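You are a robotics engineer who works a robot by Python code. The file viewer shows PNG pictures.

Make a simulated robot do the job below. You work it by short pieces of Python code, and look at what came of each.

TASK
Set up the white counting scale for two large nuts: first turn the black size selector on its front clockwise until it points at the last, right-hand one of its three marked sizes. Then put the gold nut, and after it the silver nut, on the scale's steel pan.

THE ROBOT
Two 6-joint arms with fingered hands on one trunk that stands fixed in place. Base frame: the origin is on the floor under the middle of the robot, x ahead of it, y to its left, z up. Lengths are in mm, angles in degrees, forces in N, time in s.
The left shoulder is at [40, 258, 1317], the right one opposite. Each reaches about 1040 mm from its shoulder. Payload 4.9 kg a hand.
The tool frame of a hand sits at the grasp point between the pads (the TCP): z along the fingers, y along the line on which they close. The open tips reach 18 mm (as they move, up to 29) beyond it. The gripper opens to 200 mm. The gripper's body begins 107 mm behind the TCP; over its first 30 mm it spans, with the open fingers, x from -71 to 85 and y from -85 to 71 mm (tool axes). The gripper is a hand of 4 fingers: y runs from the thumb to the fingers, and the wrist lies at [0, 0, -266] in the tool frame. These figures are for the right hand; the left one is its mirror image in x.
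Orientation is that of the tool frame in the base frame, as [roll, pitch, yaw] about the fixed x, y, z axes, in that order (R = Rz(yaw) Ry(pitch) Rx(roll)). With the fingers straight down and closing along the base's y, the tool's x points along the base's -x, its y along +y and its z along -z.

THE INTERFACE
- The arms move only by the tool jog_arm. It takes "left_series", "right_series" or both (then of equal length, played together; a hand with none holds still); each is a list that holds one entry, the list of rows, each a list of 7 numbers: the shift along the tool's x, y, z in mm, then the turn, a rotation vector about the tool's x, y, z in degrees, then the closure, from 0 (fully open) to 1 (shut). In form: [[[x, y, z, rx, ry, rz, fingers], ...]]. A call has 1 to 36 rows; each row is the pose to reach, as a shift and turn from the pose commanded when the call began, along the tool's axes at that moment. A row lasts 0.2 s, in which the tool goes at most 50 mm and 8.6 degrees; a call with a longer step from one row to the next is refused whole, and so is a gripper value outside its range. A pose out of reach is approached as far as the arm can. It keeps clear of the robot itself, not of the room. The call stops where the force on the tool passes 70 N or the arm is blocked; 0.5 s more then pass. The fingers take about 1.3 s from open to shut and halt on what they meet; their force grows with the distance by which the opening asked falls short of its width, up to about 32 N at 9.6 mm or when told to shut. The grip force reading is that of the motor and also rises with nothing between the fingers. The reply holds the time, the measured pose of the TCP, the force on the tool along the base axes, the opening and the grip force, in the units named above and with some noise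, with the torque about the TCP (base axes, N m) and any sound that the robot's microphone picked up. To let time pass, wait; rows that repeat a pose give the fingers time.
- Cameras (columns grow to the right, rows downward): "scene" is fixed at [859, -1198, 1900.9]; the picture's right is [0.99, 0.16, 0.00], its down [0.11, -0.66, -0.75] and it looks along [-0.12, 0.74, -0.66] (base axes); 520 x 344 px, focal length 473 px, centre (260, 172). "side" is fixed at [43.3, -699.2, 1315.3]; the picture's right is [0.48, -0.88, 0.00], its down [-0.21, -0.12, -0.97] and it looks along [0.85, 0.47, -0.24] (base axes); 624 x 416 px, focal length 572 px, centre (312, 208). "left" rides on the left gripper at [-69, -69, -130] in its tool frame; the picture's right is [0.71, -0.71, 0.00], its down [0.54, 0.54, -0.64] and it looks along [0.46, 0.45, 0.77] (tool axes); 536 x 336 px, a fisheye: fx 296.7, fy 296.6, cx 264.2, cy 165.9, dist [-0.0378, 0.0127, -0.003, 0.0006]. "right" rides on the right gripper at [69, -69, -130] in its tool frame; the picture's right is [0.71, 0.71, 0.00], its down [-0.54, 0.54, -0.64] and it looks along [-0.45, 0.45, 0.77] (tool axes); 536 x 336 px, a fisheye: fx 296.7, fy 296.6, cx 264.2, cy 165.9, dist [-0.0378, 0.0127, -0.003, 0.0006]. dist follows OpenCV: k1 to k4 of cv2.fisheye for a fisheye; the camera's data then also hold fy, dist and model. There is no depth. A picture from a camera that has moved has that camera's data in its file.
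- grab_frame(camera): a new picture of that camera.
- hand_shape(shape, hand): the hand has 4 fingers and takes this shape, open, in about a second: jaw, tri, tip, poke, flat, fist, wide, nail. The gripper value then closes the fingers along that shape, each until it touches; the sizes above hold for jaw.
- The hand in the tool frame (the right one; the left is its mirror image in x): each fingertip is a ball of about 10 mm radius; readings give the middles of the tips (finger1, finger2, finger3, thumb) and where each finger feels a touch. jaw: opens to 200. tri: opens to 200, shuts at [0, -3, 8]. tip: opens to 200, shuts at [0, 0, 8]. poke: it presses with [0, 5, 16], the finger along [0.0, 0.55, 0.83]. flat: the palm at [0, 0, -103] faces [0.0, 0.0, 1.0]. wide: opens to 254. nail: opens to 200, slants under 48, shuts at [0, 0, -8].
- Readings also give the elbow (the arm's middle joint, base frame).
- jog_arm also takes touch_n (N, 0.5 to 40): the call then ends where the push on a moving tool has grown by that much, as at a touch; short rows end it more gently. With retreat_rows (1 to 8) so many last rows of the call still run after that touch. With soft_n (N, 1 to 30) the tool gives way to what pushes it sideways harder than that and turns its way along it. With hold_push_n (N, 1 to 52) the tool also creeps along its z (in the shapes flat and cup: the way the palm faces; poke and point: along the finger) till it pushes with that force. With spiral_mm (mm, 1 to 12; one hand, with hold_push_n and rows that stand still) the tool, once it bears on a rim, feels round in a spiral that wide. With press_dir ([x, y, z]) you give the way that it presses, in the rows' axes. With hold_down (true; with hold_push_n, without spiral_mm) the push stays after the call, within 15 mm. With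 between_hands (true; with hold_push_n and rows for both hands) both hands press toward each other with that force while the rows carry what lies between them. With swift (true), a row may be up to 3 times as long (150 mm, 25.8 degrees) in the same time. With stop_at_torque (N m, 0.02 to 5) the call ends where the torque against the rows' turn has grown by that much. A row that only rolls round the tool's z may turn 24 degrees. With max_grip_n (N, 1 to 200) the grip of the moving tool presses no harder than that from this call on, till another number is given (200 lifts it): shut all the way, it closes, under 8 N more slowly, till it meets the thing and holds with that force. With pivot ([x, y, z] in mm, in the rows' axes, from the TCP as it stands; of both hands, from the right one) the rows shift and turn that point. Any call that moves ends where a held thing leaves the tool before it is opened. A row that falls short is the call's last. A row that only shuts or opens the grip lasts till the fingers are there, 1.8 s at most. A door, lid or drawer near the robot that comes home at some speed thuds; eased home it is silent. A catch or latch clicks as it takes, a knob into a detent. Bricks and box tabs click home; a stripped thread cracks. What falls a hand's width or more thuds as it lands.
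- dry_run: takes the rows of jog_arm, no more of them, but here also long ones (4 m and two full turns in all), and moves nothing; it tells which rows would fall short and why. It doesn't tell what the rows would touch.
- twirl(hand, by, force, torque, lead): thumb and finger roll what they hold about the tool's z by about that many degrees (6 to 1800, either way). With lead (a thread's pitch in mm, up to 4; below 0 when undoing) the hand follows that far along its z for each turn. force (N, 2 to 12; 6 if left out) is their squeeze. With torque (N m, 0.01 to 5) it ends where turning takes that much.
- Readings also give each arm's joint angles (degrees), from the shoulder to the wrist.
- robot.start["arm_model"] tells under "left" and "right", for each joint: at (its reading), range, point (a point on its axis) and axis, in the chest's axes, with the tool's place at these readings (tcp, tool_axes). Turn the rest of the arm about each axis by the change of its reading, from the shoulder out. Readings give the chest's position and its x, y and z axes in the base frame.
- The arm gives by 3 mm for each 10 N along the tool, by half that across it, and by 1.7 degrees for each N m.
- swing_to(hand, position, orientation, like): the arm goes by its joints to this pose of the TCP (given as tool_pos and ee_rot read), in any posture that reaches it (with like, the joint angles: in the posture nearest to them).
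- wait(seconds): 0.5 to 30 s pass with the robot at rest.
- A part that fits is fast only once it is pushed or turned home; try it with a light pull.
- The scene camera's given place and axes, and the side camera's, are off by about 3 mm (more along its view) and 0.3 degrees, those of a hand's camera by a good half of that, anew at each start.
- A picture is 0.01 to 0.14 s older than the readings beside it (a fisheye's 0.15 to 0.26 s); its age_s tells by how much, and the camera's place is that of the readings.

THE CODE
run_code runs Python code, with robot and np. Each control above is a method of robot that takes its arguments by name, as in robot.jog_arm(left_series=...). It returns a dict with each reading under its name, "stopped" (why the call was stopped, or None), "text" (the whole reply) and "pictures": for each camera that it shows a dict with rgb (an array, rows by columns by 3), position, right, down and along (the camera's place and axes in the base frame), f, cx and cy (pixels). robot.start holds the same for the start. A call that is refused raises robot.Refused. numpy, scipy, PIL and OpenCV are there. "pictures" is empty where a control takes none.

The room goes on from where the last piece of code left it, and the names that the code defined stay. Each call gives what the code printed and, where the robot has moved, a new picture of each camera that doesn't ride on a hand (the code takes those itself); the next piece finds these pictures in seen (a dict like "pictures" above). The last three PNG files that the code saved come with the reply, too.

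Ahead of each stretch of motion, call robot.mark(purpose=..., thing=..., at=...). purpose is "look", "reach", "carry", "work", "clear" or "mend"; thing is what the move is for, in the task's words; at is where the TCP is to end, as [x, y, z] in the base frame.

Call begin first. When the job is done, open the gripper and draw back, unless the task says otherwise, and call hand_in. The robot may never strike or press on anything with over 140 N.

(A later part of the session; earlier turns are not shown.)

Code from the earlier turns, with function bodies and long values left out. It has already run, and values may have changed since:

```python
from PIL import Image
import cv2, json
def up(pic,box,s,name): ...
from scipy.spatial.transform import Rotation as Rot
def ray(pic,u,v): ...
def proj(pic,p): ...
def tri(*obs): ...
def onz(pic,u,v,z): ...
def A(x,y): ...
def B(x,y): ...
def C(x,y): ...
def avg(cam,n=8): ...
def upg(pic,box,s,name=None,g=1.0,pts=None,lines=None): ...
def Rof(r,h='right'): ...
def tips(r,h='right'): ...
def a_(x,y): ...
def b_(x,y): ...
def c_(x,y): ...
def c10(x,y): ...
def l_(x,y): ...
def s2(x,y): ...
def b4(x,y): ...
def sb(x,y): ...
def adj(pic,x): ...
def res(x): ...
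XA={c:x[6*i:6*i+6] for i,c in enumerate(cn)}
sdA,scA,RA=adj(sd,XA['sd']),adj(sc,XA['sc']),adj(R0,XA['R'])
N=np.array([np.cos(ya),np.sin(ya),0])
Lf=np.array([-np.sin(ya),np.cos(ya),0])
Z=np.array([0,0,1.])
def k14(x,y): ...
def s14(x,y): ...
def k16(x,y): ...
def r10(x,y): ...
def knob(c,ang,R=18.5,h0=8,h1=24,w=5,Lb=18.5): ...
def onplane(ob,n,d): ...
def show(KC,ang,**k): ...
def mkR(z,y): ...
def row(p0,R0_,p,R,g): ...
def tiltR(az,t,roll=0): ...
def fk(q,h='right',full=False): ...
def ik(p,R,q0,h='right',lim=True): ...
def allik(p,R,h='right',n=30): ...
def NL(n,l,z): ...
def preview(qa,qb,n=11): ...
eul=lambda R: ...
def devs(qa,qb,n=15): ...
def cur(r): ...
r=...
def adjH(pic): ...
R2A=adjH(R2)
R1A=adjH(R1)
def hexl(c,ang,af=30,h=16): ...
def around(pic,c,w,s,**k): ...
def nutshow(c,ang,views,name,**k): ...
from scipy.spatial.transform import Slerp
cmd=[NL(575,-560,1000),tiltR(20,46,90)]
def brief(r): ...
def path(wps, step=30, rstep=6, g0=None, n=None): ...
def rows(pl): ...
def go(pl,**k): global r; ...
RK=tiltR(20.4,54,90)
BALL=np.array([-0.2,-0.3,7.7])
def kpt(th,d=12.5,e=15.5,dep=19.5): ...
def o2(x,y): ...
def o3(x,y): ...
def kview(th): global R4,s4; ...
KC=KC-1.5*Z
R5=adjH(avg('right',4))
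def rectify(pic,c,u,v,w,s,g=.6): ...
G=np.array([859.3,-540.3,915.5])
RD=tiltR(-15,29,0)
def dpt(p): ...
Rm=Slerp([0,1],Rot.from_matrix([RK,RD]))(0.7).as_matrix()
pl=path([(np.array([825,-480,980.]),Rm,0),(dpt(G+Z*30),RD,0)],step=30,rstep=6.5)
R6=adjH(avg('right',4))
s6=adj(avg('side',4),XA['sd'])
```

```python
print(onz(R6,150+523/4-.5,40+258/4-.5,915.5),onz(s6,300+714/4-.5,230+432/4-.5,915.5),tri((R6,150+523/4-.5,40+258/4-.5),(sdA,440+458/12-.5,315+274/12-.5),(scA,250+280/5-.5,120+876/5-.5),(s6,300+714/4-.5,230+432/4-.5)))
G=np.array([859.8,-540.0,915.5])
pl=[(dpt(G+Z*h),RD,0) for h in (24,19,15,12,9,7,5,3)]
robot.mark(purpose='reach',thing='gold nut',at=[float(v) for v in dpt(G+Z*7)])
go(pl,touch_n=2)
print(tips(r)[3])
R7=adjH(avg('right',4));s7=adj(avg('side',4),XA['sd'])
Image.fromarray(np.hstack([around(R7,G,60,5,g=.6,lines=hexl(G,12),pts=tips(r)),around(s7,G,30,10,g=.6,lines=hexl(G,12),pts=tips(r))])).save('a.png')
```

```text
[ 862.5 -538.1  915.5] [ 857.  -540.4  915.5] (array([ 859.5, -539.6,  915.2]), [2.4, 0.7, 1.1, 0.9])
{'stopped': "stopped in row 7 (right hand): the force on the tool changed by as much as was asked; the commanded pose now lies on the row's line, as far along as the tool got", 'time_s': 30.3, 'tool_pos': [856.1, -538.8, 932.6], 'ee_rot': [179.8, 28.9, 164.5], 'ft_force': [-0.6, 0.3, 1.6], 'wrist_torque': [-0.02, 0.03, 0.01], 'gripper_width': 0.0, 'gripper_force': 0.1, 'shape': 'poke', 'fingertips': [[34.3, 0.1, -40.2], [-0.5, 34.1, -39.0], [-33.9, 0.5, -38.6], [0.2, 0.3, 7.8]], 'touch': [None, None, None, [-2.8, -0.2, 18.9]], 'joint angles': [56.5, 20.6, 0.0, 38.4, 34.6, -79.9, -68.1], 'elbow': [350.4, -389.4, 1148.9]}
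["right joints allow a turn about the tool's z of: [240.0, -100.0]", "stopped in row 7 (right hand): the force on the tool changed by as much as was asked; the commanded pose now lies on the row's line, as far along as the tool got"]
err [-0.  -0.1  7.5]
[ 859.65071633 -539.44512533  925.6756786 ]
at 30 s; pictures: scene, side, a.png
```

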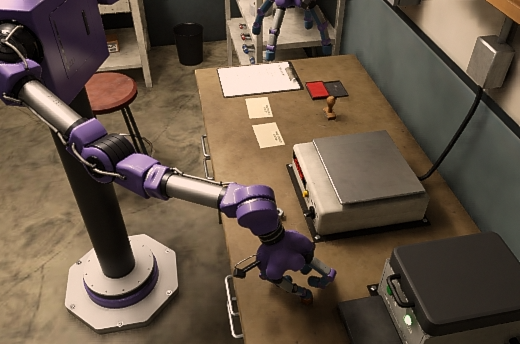

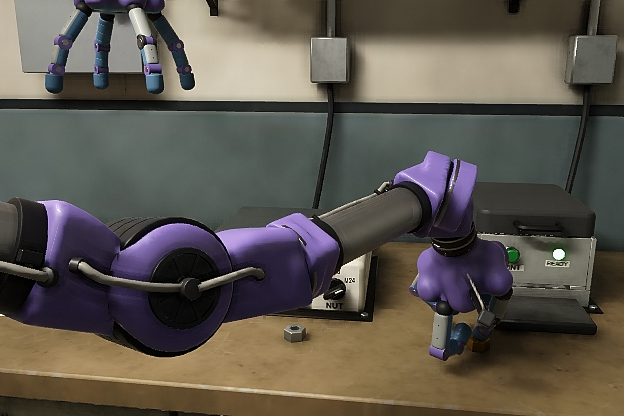

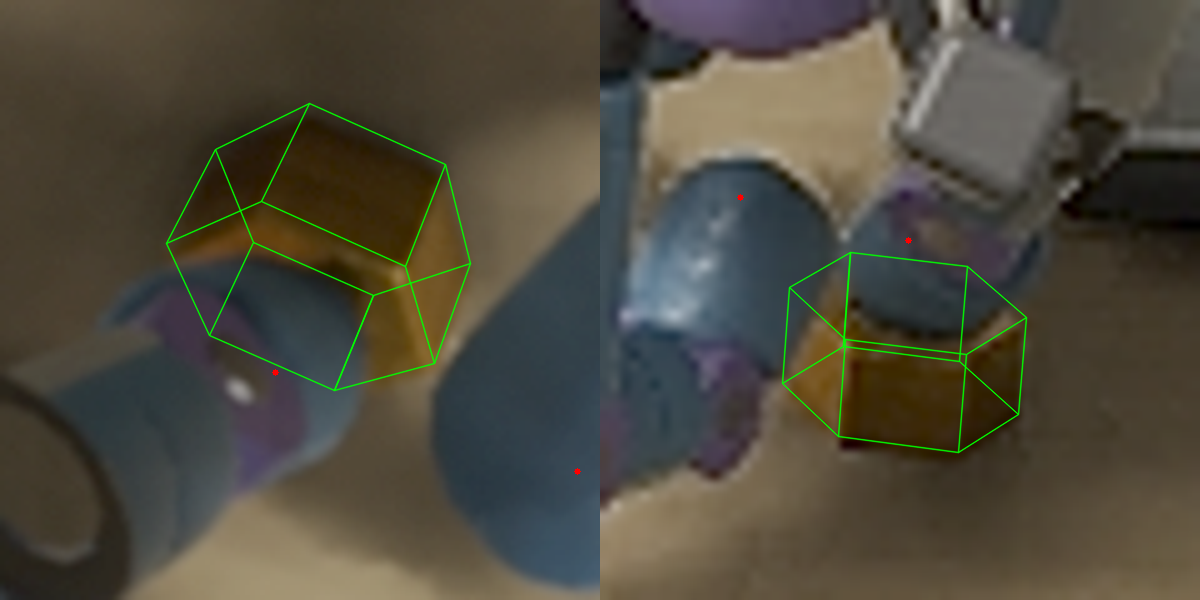

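```python
pd=[float(v) for v in cmd[1].T@np.array([0,0,-1.])]
st=cmd[0].copy();Rc=cmd[1].copy()
pl=[(st+np.array([-s,0,0]),Rc,0) for s in (1,4,9,15,20)]
robot.mark(purpose='work',thing='gold nut',at=[float(v) for v in st+[-80,0,0]])
go(pl,hold_push_n=3,press_dir=pd)
print(tips(r)[3])
Gn=G+[-20,0,0]
R7=adjH(avg('right',4));s7=adj(avg('side',4),XA['sd'])
Image.fromarray(np.hstack([around(R7,Gn,60,5,g=.6,lines=hexl(Gn,12),pts=tips(r)),around(s7,Gn,30,10,g=.6,lines=hexl(Gn,12),pts=tips(r))])).save('a.png')
```

```text
{'stopped': None, 'time_s': 31.8, 'tool_pos': [835.5, -539.6, 930.3], 'ee_rot': [179.9, 29.1, 164.8], 'ft_force': [0.4, -0.1, 2.6], 'wrist_torque': [-0.02, -0.01, 0.02], 'gripper_width': 0.0, 'gripper_force': 0.0, 'shape': 'poke', 'fingertips': [[34.3, 0.1, -40.2], [-0.5, 34.1, -39.0], [-33.9, 0.5, -38.6], [0.5, 0.9, 8.3]], 'touch': [None, None, None, [3.7, -1.3, 14.3]], 'joint angles': [50.7, 21.9, 0.0, 47.8, 38.2, -84.5, -65.0], 'elbow': [327.5, -397.1, 1125.1]}
["right joints allow a turn about the tool's z of: [230.0, -100.0]"]
err [-0.6 -0.8 -2.3]
[ 839.2127924  -539.66110687  922.80590642]
at 32 s; pictures: scene, side, a.png
```

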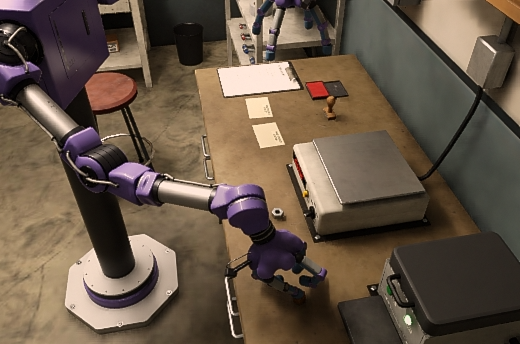

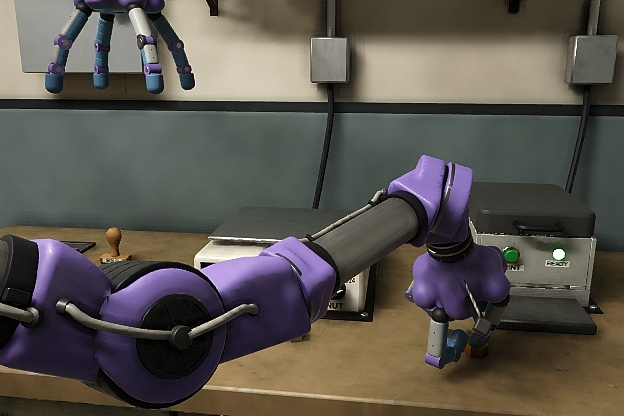

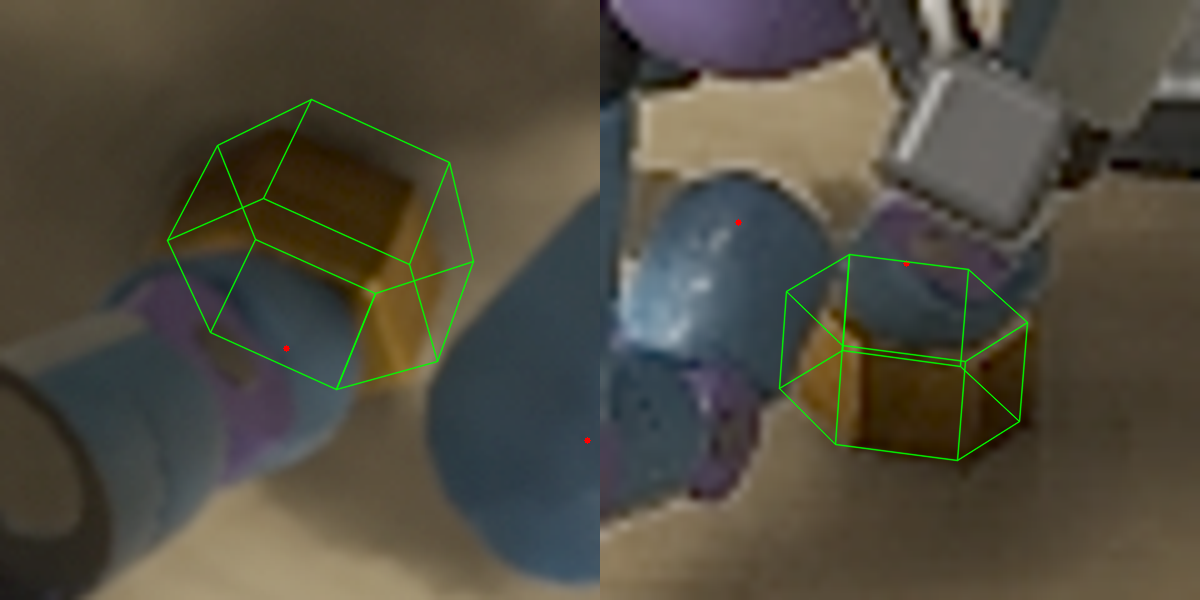

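```python
st=cmd[0].copy();Rc=cmd[1].copy();pd=[float(v) for v in Rc.T@np.array([0,0,-1.])]
pl=[(st+np.array([-s,-0.08*s,0]),Rc,0) for s in (3,10,19,29,39,48,56,61,63)]
robot.mark(purpose='work',thing='gold nut',at=[float(v) for v in pl[-1][0]])
go(pl,hold_push_n=3,press_dir=pd)
print(tips(r)[3]); Gn=tips(r)[3]*[1,1,0]+[3,0,915.5]
if not r['stopped'] and 918<tips(r)[3][2]<928:
    RP=tiltR(-14,18,0)
    pl=path([(cmd[0]+Z*14,cmd[1],0),(Gn+Z*70-RP[:,2]*8+[-5,0,0],RP,0)],step=22)
    robot.mark(purpose='reach',thing='gold nut',at=[float(v) for v in pl[-1][0]])
    go(pl)
R7=adjH(avg('right',4));s7=adj(avg('side',4),XA['sd']);c7=adj(avg('scene',4),XA['sc'])
nutshow(Gn,12,[(s7,18),(c7,12),(R7,45)],'a.png')
```

```text
{'stopped': None, 'time_s': 33.9, 'tool_pos': [771.2, -543.4, 930.6], 'ee_rot': [179.9, 29.1, 164.8], 'ft_force': [0.5, 0.9, 2.3], 'wrist_torque': [-0.03, -0.01, 0.06], 'gripper_width': 0.0, 'gripper_force': 0.0, 'shape': 'poke', 'fingertips': [[34.3, 0.1, -40.2], [-0.5, 34.1, -39.0], [-33.9, 0.5, -38.6], [0.8, -0.3, 6.3]], 'touch': [None, None, None, [4.9, -6.0, 13.0]], 'joint angles': [37.3, 27.2, 0.0, 68.1, 48.1, -93.8, -57.0], 'elbow': [265.7, -426.6, 1075.5]}
["right joints allow a turn about the tool's z of: [230.0, -110.0]"]
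err [-1.3  1.2  0.3]
[ 773.40663031 -544.29900905  924.70571757]
{'stopped': None, 'time_s': 35.5, 'tool_pos': [771.6, -543.7, 992.9], 'ee_rot': [179.9, 17.7, 166.3], 'ft_force': [0.2, 0.6, -1.0], 'wrist_torque': [0.0, 0.0, -0.02], 'gripper_width': 0.0, 'gripper_force': 0.1, 'shape': 'poke', 'fingertips': [[34.3, 0.1, -40.2], [-0.5, 34.1, -39.0], [-33.9, 0.5, -38.6], [-0.6, -1.0, 7.8]], 'joint angles': [51.7, 25.6, 0.0, 57.1, 54.7, -114.2, -53.1], 'elbow': [324.1, -416.8, 1132.4]}
["right joints allow a turn about the tool's z of: [220.0, -120.0]"]
err [ 2.6  0.  -0.2]
at 36 s; pictures: scene, side, a.png
```

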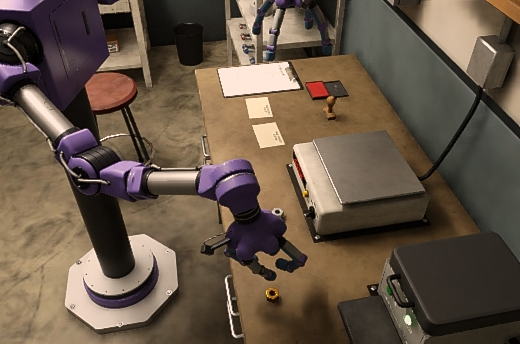

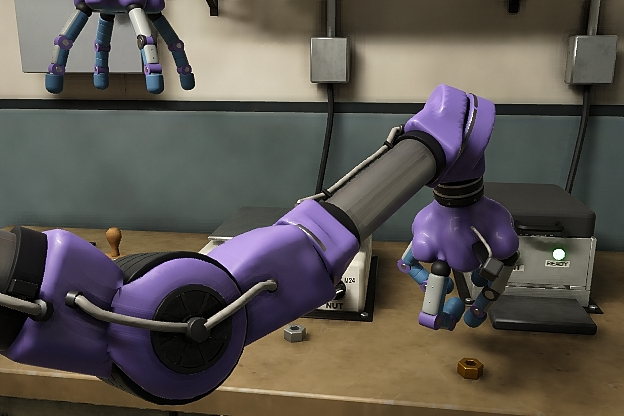

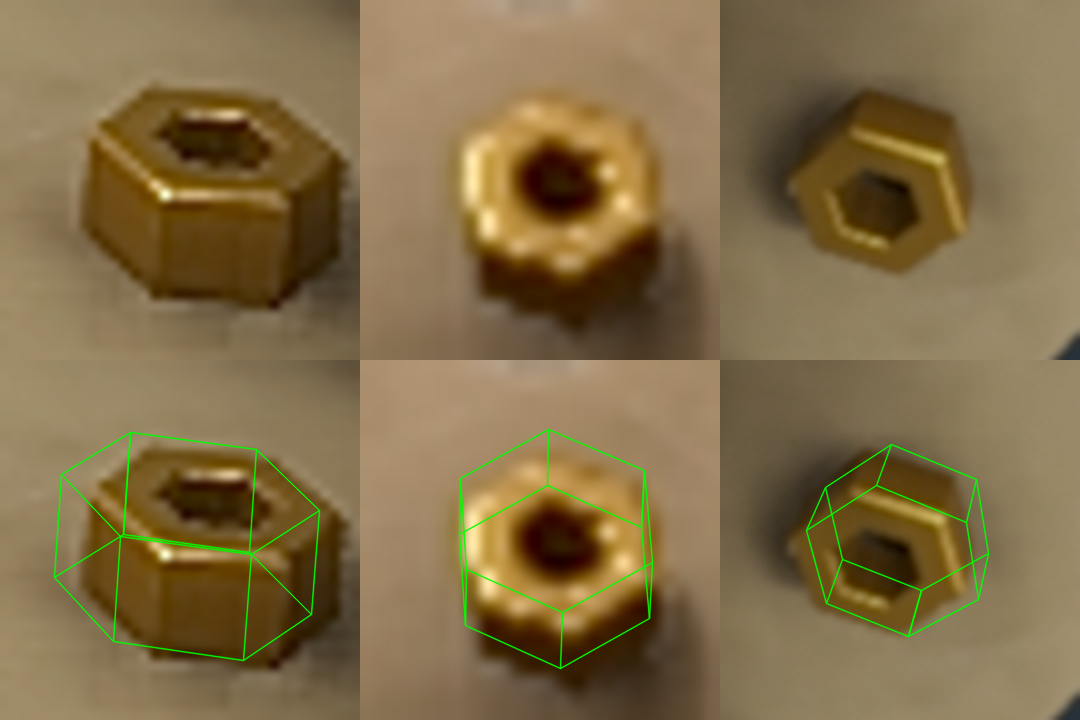

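```python
robot.mark(purpose='reach',thing='gold nut',at=[float(v) for v in Gn*[1,1,0]+[0,0,922]])
r=robot.hand_shape(shape='tip',hand='right');brief(r)
def nv(pic,c,w,x,y):
    u,v=proj(pic,c-Z*8).round().astype(int);s=360//(2*w);return (pic,u-w+x/s-.5,v-w+y/s-.5)
print(tri(nv(s7,Gn,18,216,139),nv(c7,Gn,12,558-360,181),nv(R7,Gn,45,872-720,208)))
Gn2=tri(nv(s7,Gn,18,216,139),nv(c7,Gn,12,558-360,181),nv(R7,Gn,45,872-720,208))[0]
R8=adjH(avg('right',4));s8=adj(avg('side',4),XA['sd']);c8=adj(avg('scene',4),XA['sc'])
nutshow(Gn2,16,[(s8,18),(c8,12),(R7,45),(R8,45)],'a.png')
upg(c8,(180,170,380,344),5,'b.png',g=.7,pts=tips(r));upg(R8,(0,0,536,336),2,'c.png',pts=tips(r))
print([(round(t@N),round(t@Lf),round(t[2])) for t in tips(r)])
```

```text
{'stopped': None, 'time_s': 36.4, 'tool_pos': [771.0, -543.3, 992.5], 'ee_rot': [-180.0, 17.6, 166.2], 'ft_force': [0.1, 0.2, -0.3], 'wrist_torque': [-0.01, -0.02, 0.0], 'gripper_width': 190.3, 'gripper_force': 0.0, 'shape': 'tip', 'fingertips': [[137.8, -0.2, -7.6], [0.0, 104.0, 9.4], [-142.3, 0.1, -9.5], [0.1, -109.3, 8.2]], 'joint angles': [51.7, 25.7, 0.0, 57.2, 54.7, -114.1, -53.1], 'elbow': [324.1, -416.8, 1132.4]}
[]
(array([ 778.2, -547.5,  915.3]), [0.8, 0.9, 1.5])
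[(423, -703, 958), (594, -694, 984), (643, -853, 1045), (474, -870, 985)]
at 37 s; pictures: scene, side, a.png, b.png, c.png
```

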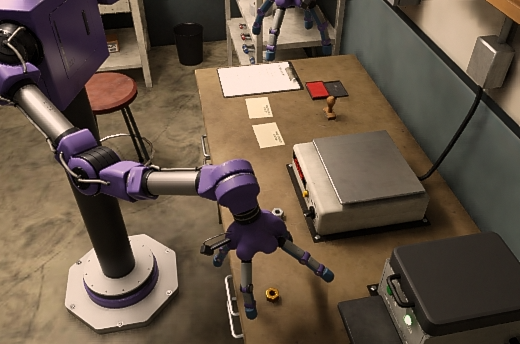

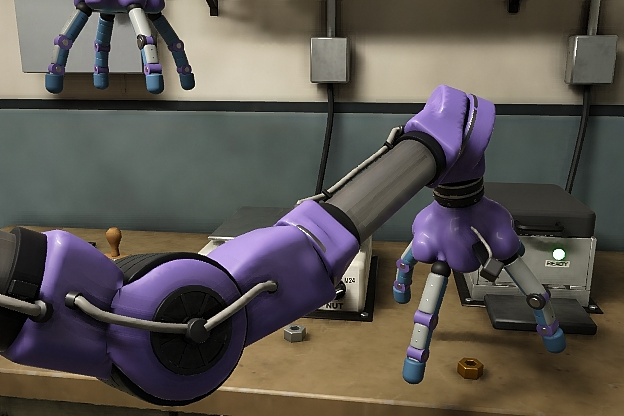

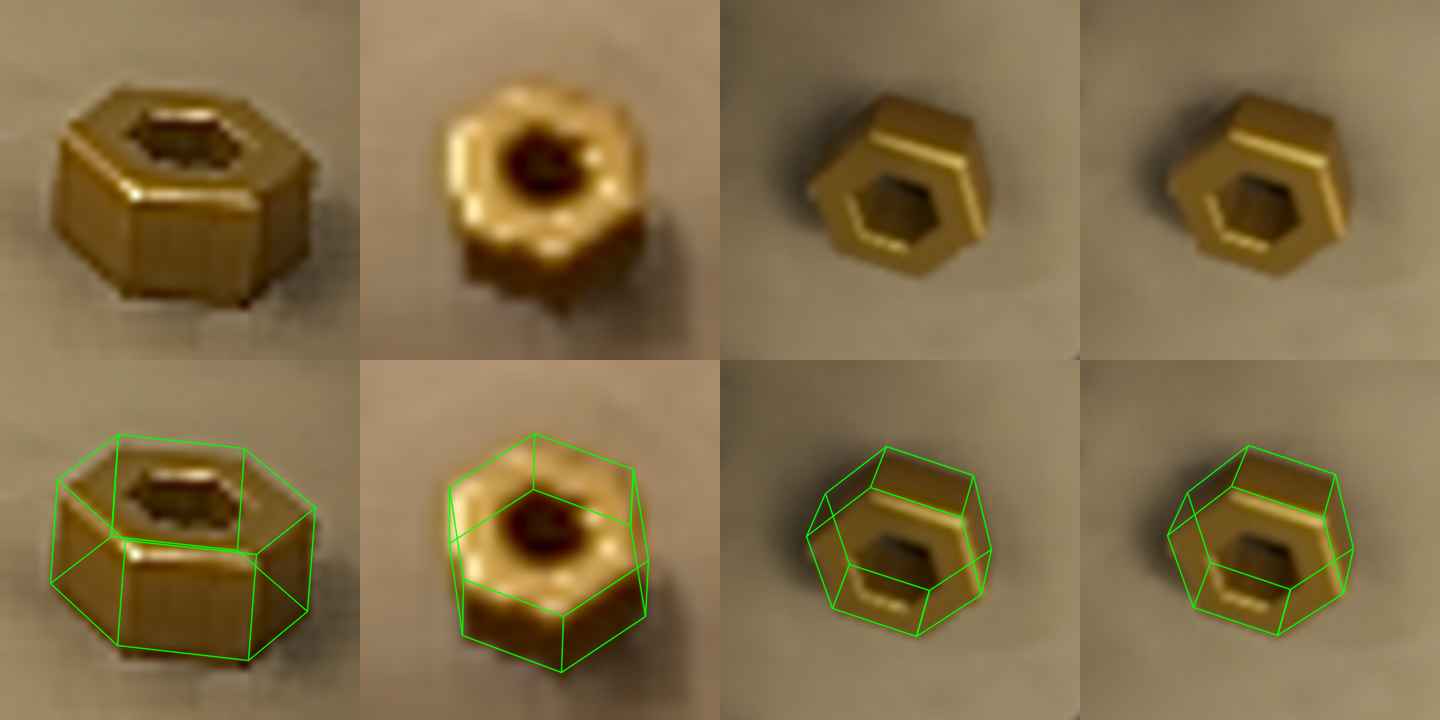

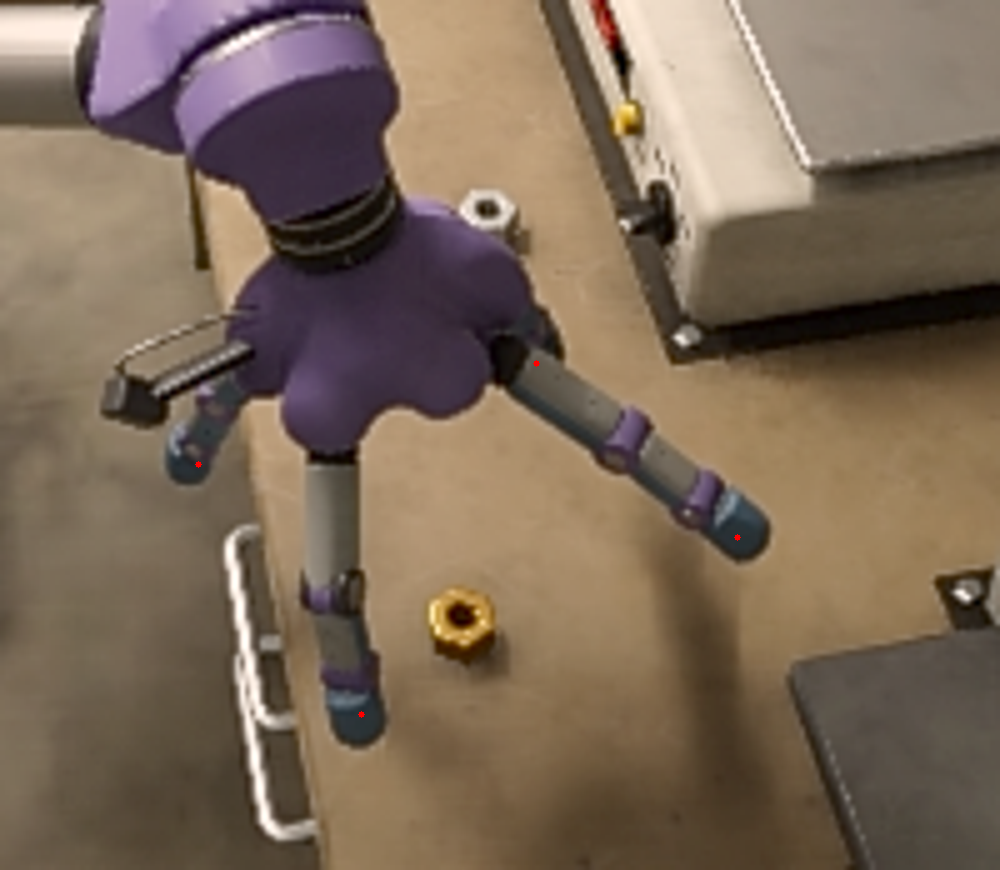

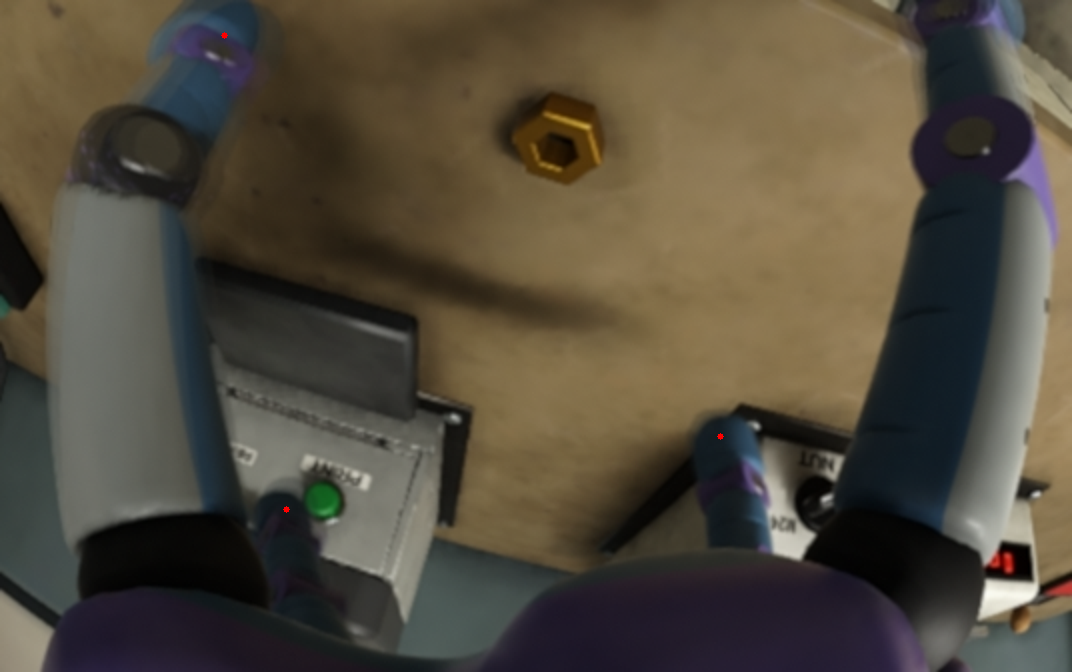

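```python
for ob in [(sdA,0,371),(sdA,300,394),(sdA,560,414),(scA,243,340),(RA,267,123.5),(R8,450,16)]:
    p=onz(*ob,900);print(round(p@N),round(p@Lf))
G2=np.array([778.3,-547.8,915.5]); RP=tiltR(-13,18,0)
def ppt(p,R,zt=8): return np.array(p,float)-R[:,2]*zt
pl=path([(ppt(G2+Z*25,RP),RP,0.77)],g0=0.05,n=6)
robot.mark(purpose='reach',thing='gold nut',at=[float(v) for v in ppt(G2-Z*3,RP)])
go(pl,max_grip_n=12)
print([(round(t@N),round(t@Lf),round(t[2])) for t in tips(r)], (tips(r)[1]+tips(r)[3])/2)
R9=adjH(avg('right',4));s9=adj(avg('side',4),XA['sd'])
upg(R9,(120,20,420,260),3,'a.png',g=.7,pts=tips(r),lines=hexl(G2,17));upg(s9,(370,240,570,416),5,'b.png',g=.7,pts=tips(r),lines=hexl(G2,17))
```

```text
446 -135
450 -560
452 -883
450 -885
450 -702
451 -680
{'stopped': None, 'time_s': 38.3, 'tool_pos': [777.2, -548.5, 946.8], 'ee_rot': [-180.0, 18.0, 167.4], 'ft_force': [0.6, 0.3, -0.9], 'wrist_torque': [-0.03, -0.04, -0.02], 'gripper_width': 106.8, 'gripper_force': 0.1, 'shape': 'tip', 'fingertips': [[145.7, 0.2, -12.9], [0.8, 56.5, 8.1], [-147.0, 0.6, -14.2], [-0.1, -69.9, 7.9]], 'joint angles': [50.7, 25.0, 0.0, 52.0, 50.1, -105.1, -59.7], 'elbow': [322.7, -416.8, 1128.3]}
["right joints allow a turn about the tool's z of: [230.0, -110.0]"]
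err [ 1.3 -1.3 -1.3]
[(418, -707, 914), (569, -739, 939), (651, -858, 1006), (501, -845, 939)] [ 777.826186   -555.50530876  939.08339192]
at 39 s; pictures: scene, side, a.png, b.png
```

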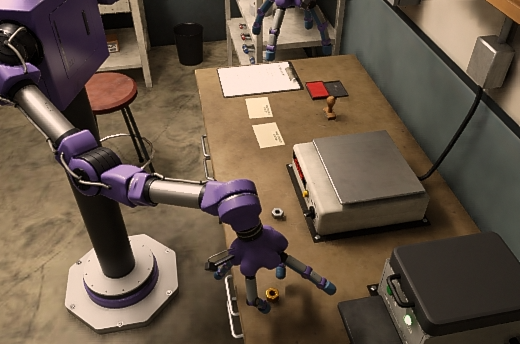

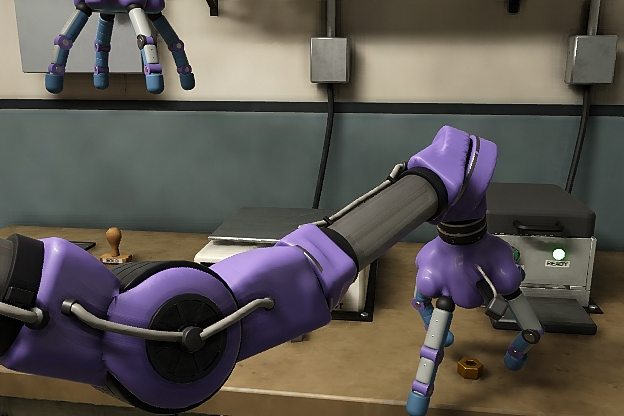

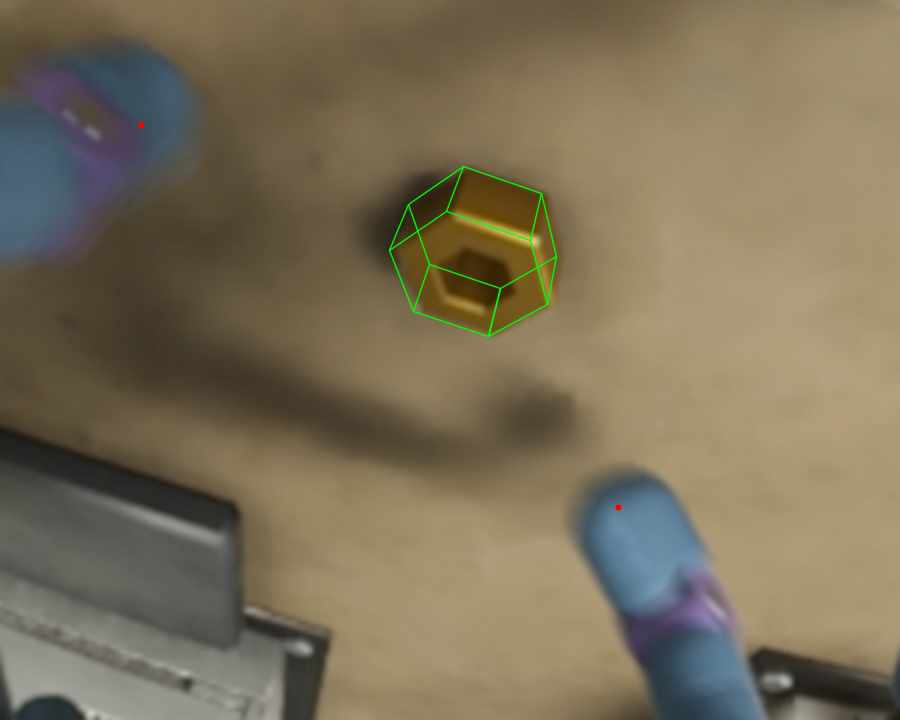

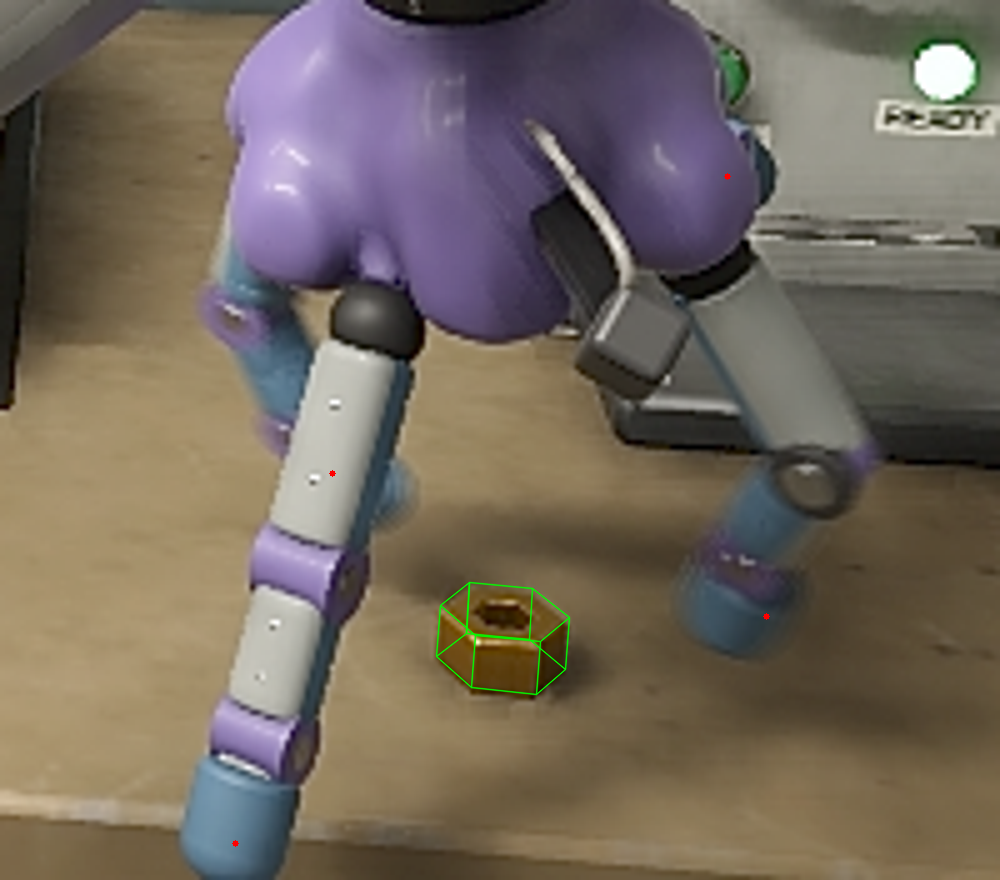

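```python
pl=[(ppt(G2*[1,1,0]+Z*h,RP),RP,0.77) for h in (935,930,925,920,916,913,911,909.5)]
go(pl,touch_n=2)
print([(round(t@N),round(t@Lf),round(t[2],1)) for t in tips(r)], (tips(r)[1]+tips(r)[3])/2)
R9=adjH(avg('right',4));s9=adj(avg('side',4),XA['sd'])
upg(R9,(120,20,420,260),3,'a.png',g=.7,pts=tips(r),lines=hexl(G2,17));upg(s9,(370,240,570,416),5,'b.png',g=.7,pts=tips(r),lines=hexl(G2,17))
```

```text
{'stopped': "stopped in row 8 (right hand): the force on the tool changed by as much as was asked; the commanded pose now lies on the row's line, as far along as the tool got", 'time_s': 41.2, 'tool_pos': [777.9, -547.8, 919.7], 'ee_rot': [-179.7, 18.1, 167.4], 'ft_force': [0.3, 1.2, 0.4], 'wrist_torque': [-0.04, -0.01, 0.01], 'gripper_width': 47.0, 'gripper_force': 0.1, 'shape': 'tip', 'fingertips': [[145.7, 0.2, -12.9], [0.4, 33.0, 8.0], [-146.0, 0.4, -13.3], [0.2, -33.0, 8.0]], 'joint angles': [49.3, 24.7, 0.0, 50.5, 48.3, -101.2, -61.7], 'elbow': [318.0, -411.4, 1119.9]}
["right joints allow a turn about the tool's z of: [230.0, -110.0]", "stopped in row 8 (right hand): the force on the tool changed by as much as was asked; the commanded pose now lies on the row's line, as far along as the tool got"]
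err [ 2.  -0.6  2.6]
[(419, -707, np.float64(886.7)), (558, -758, np.float64(911.8)), (651, -858, np.float64(977.7)), (522, -814, np.float64(912.2))] [ 780.03809664 -548.32084262  912.00277545]
at 41 s; pictures: scene, side, a.png, b.png
```

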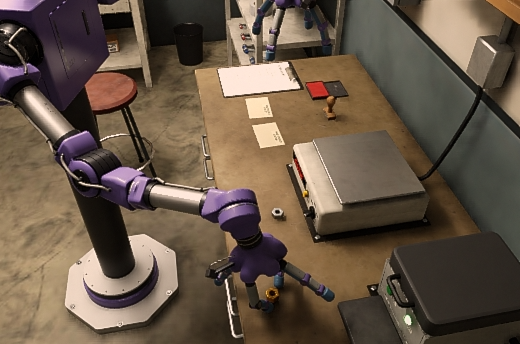

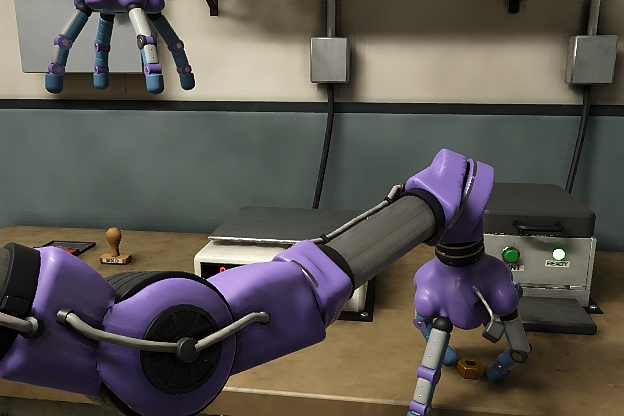

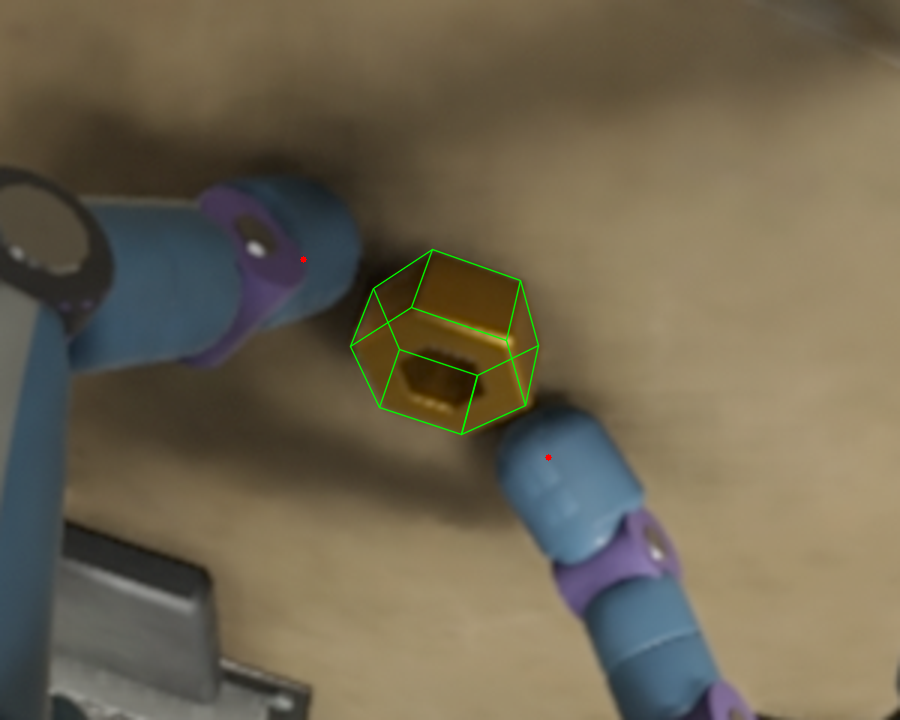

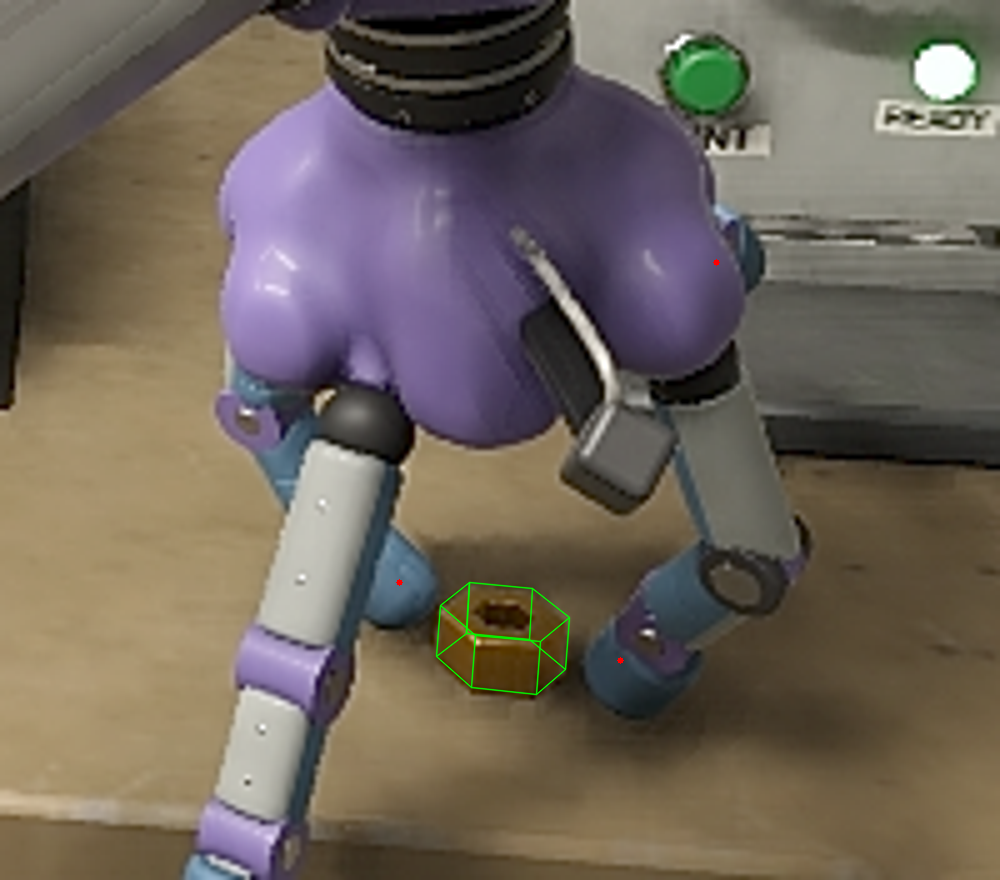

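```python
robot.mark(purpose='reach',thing='gold nut',at=[float(v) for v in cmd[0]])
go([(cmd[0].copy(),cmd[1].copy(),1.0)],max_grip_n=10)
R9=adjH(avg('right',3));s9=adj(avg('side',3),XA['sd'])
upg(R9,(120,20,420,260),3,'a.png',g=.7,pts=tips(r),lines=hexl(G2,17));upg(s9,(370,240,570,416),5,'b.png',g=.7,pts=tips(r))
for ob in [a_(100,330),a_(905,355)]: print(onplane((sdA,)+ob[1:],N,KC@N).round())
```

```text
{'stopped': None, 'time_s': 42.1, 'tool_pos': [776.2, -548.7, 920.0], 'ee_rot': [-179.7, 18.1, 167.3], 'ft_force': [-0.6, 0.1, 2.4], 'mean force': [0.23, -0.06, 0.59], 'wrist_torque': [0.02, 0.0, -0.01], 'gripper_width': 26.4, 'gripper_force': 2.7, 'shape': 'tip', 'fingertips': [[145.7, 0.2, -12.9], [-0.4, 25.3, 8.0], [-146.0, 0.4, -13.3], [0.3, -21.7, 9.1]], 'touch': [None, [2.5, 18.9, 13.2], None, [2.2, -16.3, 11.7]], 'joint angles': [49.3, 24.7, 0.0, 50.6, 48.3, -101.3, -61.6], 'elbow': [318.0, -411.4, 1119.9]}
["right joints allow a turn about the tool's z of: [230.0, -110.0]"]
err [-1.7 -0.9  0.3]
[772. -80. 996.]
[ 868. -340. 1001.]
at 42 s; pictures: scene, side, a.png, b.png
```

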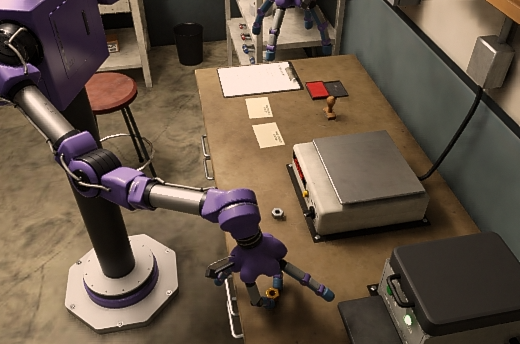

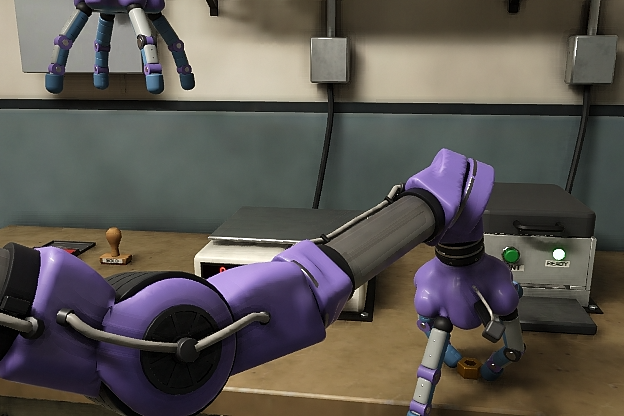

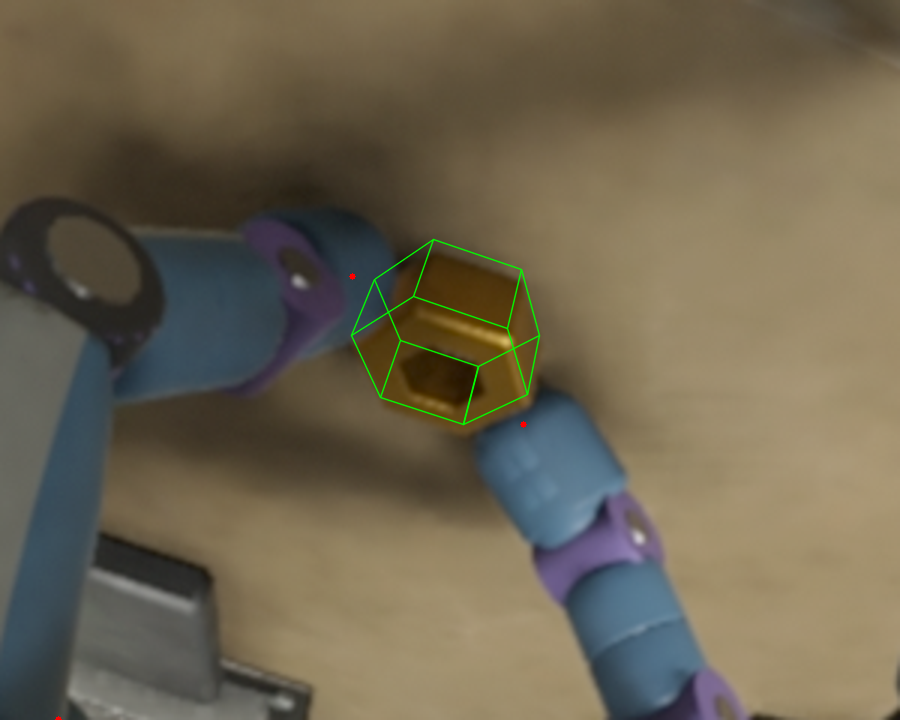

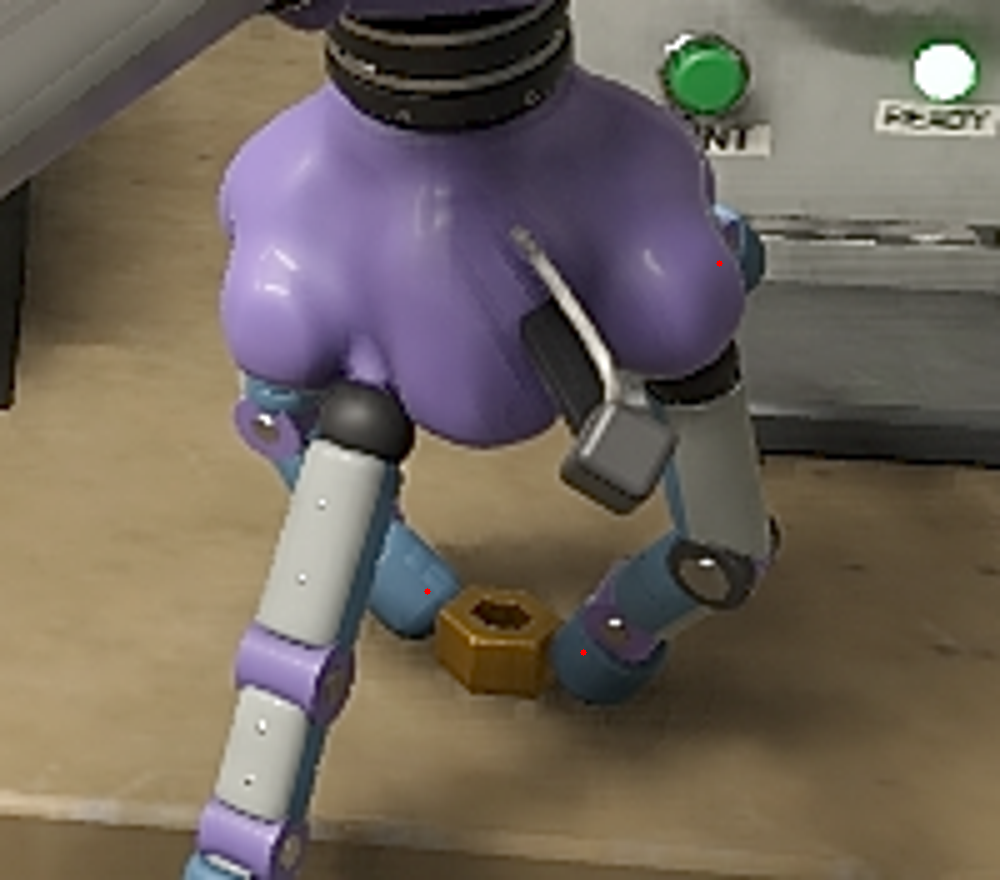

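```python
RG=tiltR(11,27,0); PG=NL(800,-465,1023.5)
print(ik(ppt(PG,RG),RG,r['right_joint angles']))
robot.mark(purpose='carry',thing='gold nut',at=[float(v) for v in ppt(PG,RG)])
st=cmd[0].copy();Rc=cmd[1].copy()
go([(st+Z*h,Rc,1.0) for h in (3,10,20,32,42)])
R9=adjH(avg('right',3));s9=adj(avg('side',3),XA['sd'])
upg(R9,(120,20,420,260),3,'a.png',g=.7,pts=tips(r));upg(s9,(370,240,570,416),5,'b.png',g=.7,pts=tips(r))
```

```text
(array([ 68.2079292 ,  -6.18752467,   0.        ,  34.68340456,
        27.25059007, -90.81119064, -68.90946804]), np.float64(7.2286128363838e-13))
{'stopped': None, 'time_s': 43.6, 'tool_pos': [777.7, -548.5, 961.6], 'ee_rot': [-179.8, 18.1, 167.3], 'ft_force': [-0.5, 0.4, -0.8], 'wrist_torque': [-0.01, 0.01, -0.02], 'gripper_width': 28.7, 'gripper_force': 9.4, 'shape': 'tip', 'fingertips': [[117.9, -0.3, 4.5], [0.9, 22.8, 7.0], [-118.4, -0.3, 4.5], [-0.1, -21.3, 7.4]], 'touch': [None, [0.7, 15.7, 7.1], None, [0.2, -13.7, 7.4]], 'joint angles': [51.2, 25.2, 0.0, 53.3, 51.1, -107.3, -58.4], 'elbow': [325.5, -415.7, 1128.7]}
["right joints allow a turn about the tool's z of: [230.0, -110.0]"]
err [-0.2 -0.7 -0.1]
at 44 s; pictures: scene, side, a.png, b.png
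```

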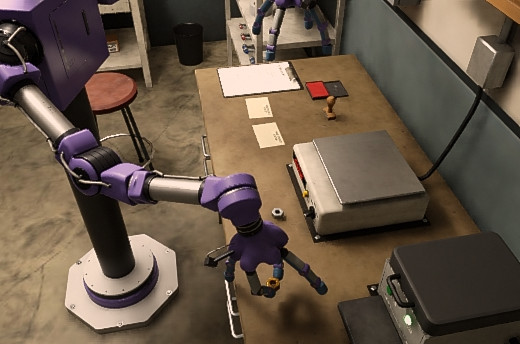

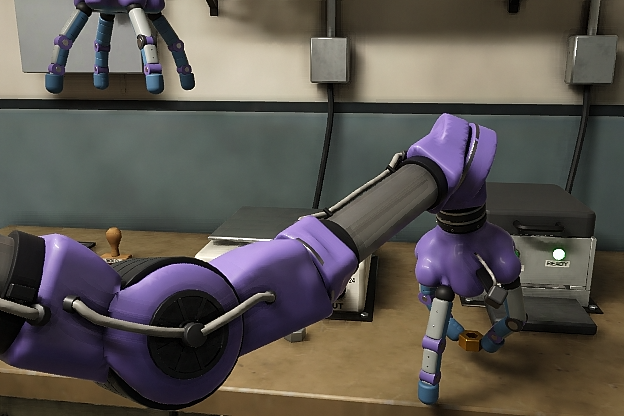

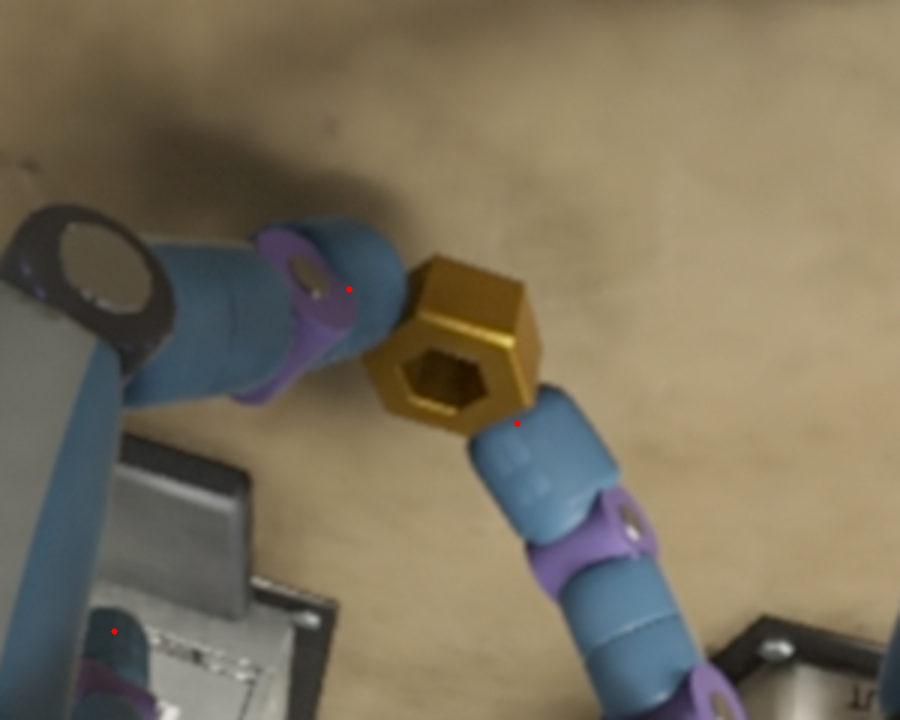

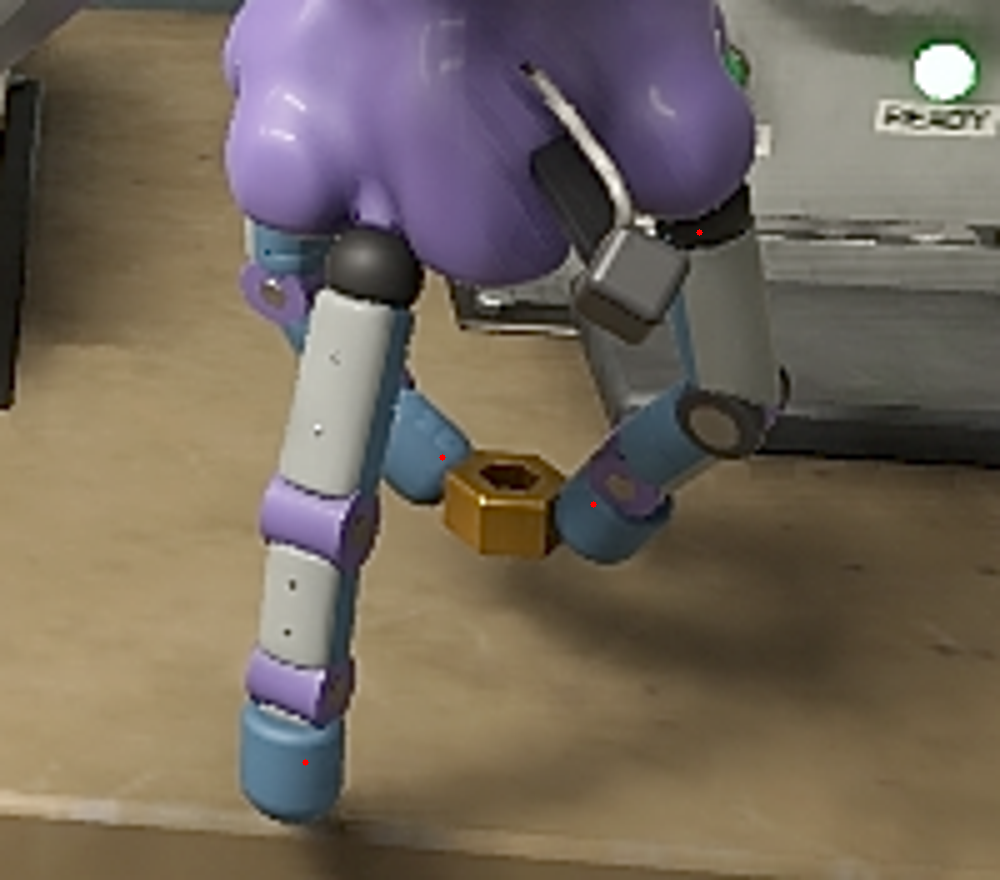

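```python
import time; time.sleep(1)
print(robot.dry_run(right_series=[[[0,0,0,0,0,0,1.0]]]))
R9=adjH(avg('right',3));s9=adj(avg('side',3),XA['sd']);c9=adj(avg('scene',3),XA['sc'])
upg(R9,(0,0,536,336),2,'a.png',g=.7,pts=tips(r));upg(s9,(370,240,570,416),5,'b.png',g=.7,pts=tips(r));upg(c9,(180,170,380,344),5,'c.png',g=.7,pts=tips(r))
print(tips(r).round())
```

```text
{'stopped': None, 'text': 'every row is in reach\nright fingertips at the last pose, as now bent (base frame): [[669.0, -524.0, 921.0], [784.0, -526.0, 955.0], [889.0, -574.0, 993.0], [775.0, -569.0, 955.0]]', 'every row is in reach': '', 'right fingertips at the last pose, as now bent (base frame)': [[669.0, -524.0, 921.0], [784.0, -526.0, 955.0], [889.0, -574.0, 993.0], [775.0, -569.0, 955.0]], 'pictures': {}}
[[ 670. -524.  921.]
 [ 784. -527.  955.]
 [ 889. -574.  994.]
 [ 775. -570.  955.]]
at 44 s; pictures: scene, side, a.png, b.png, c.png
```

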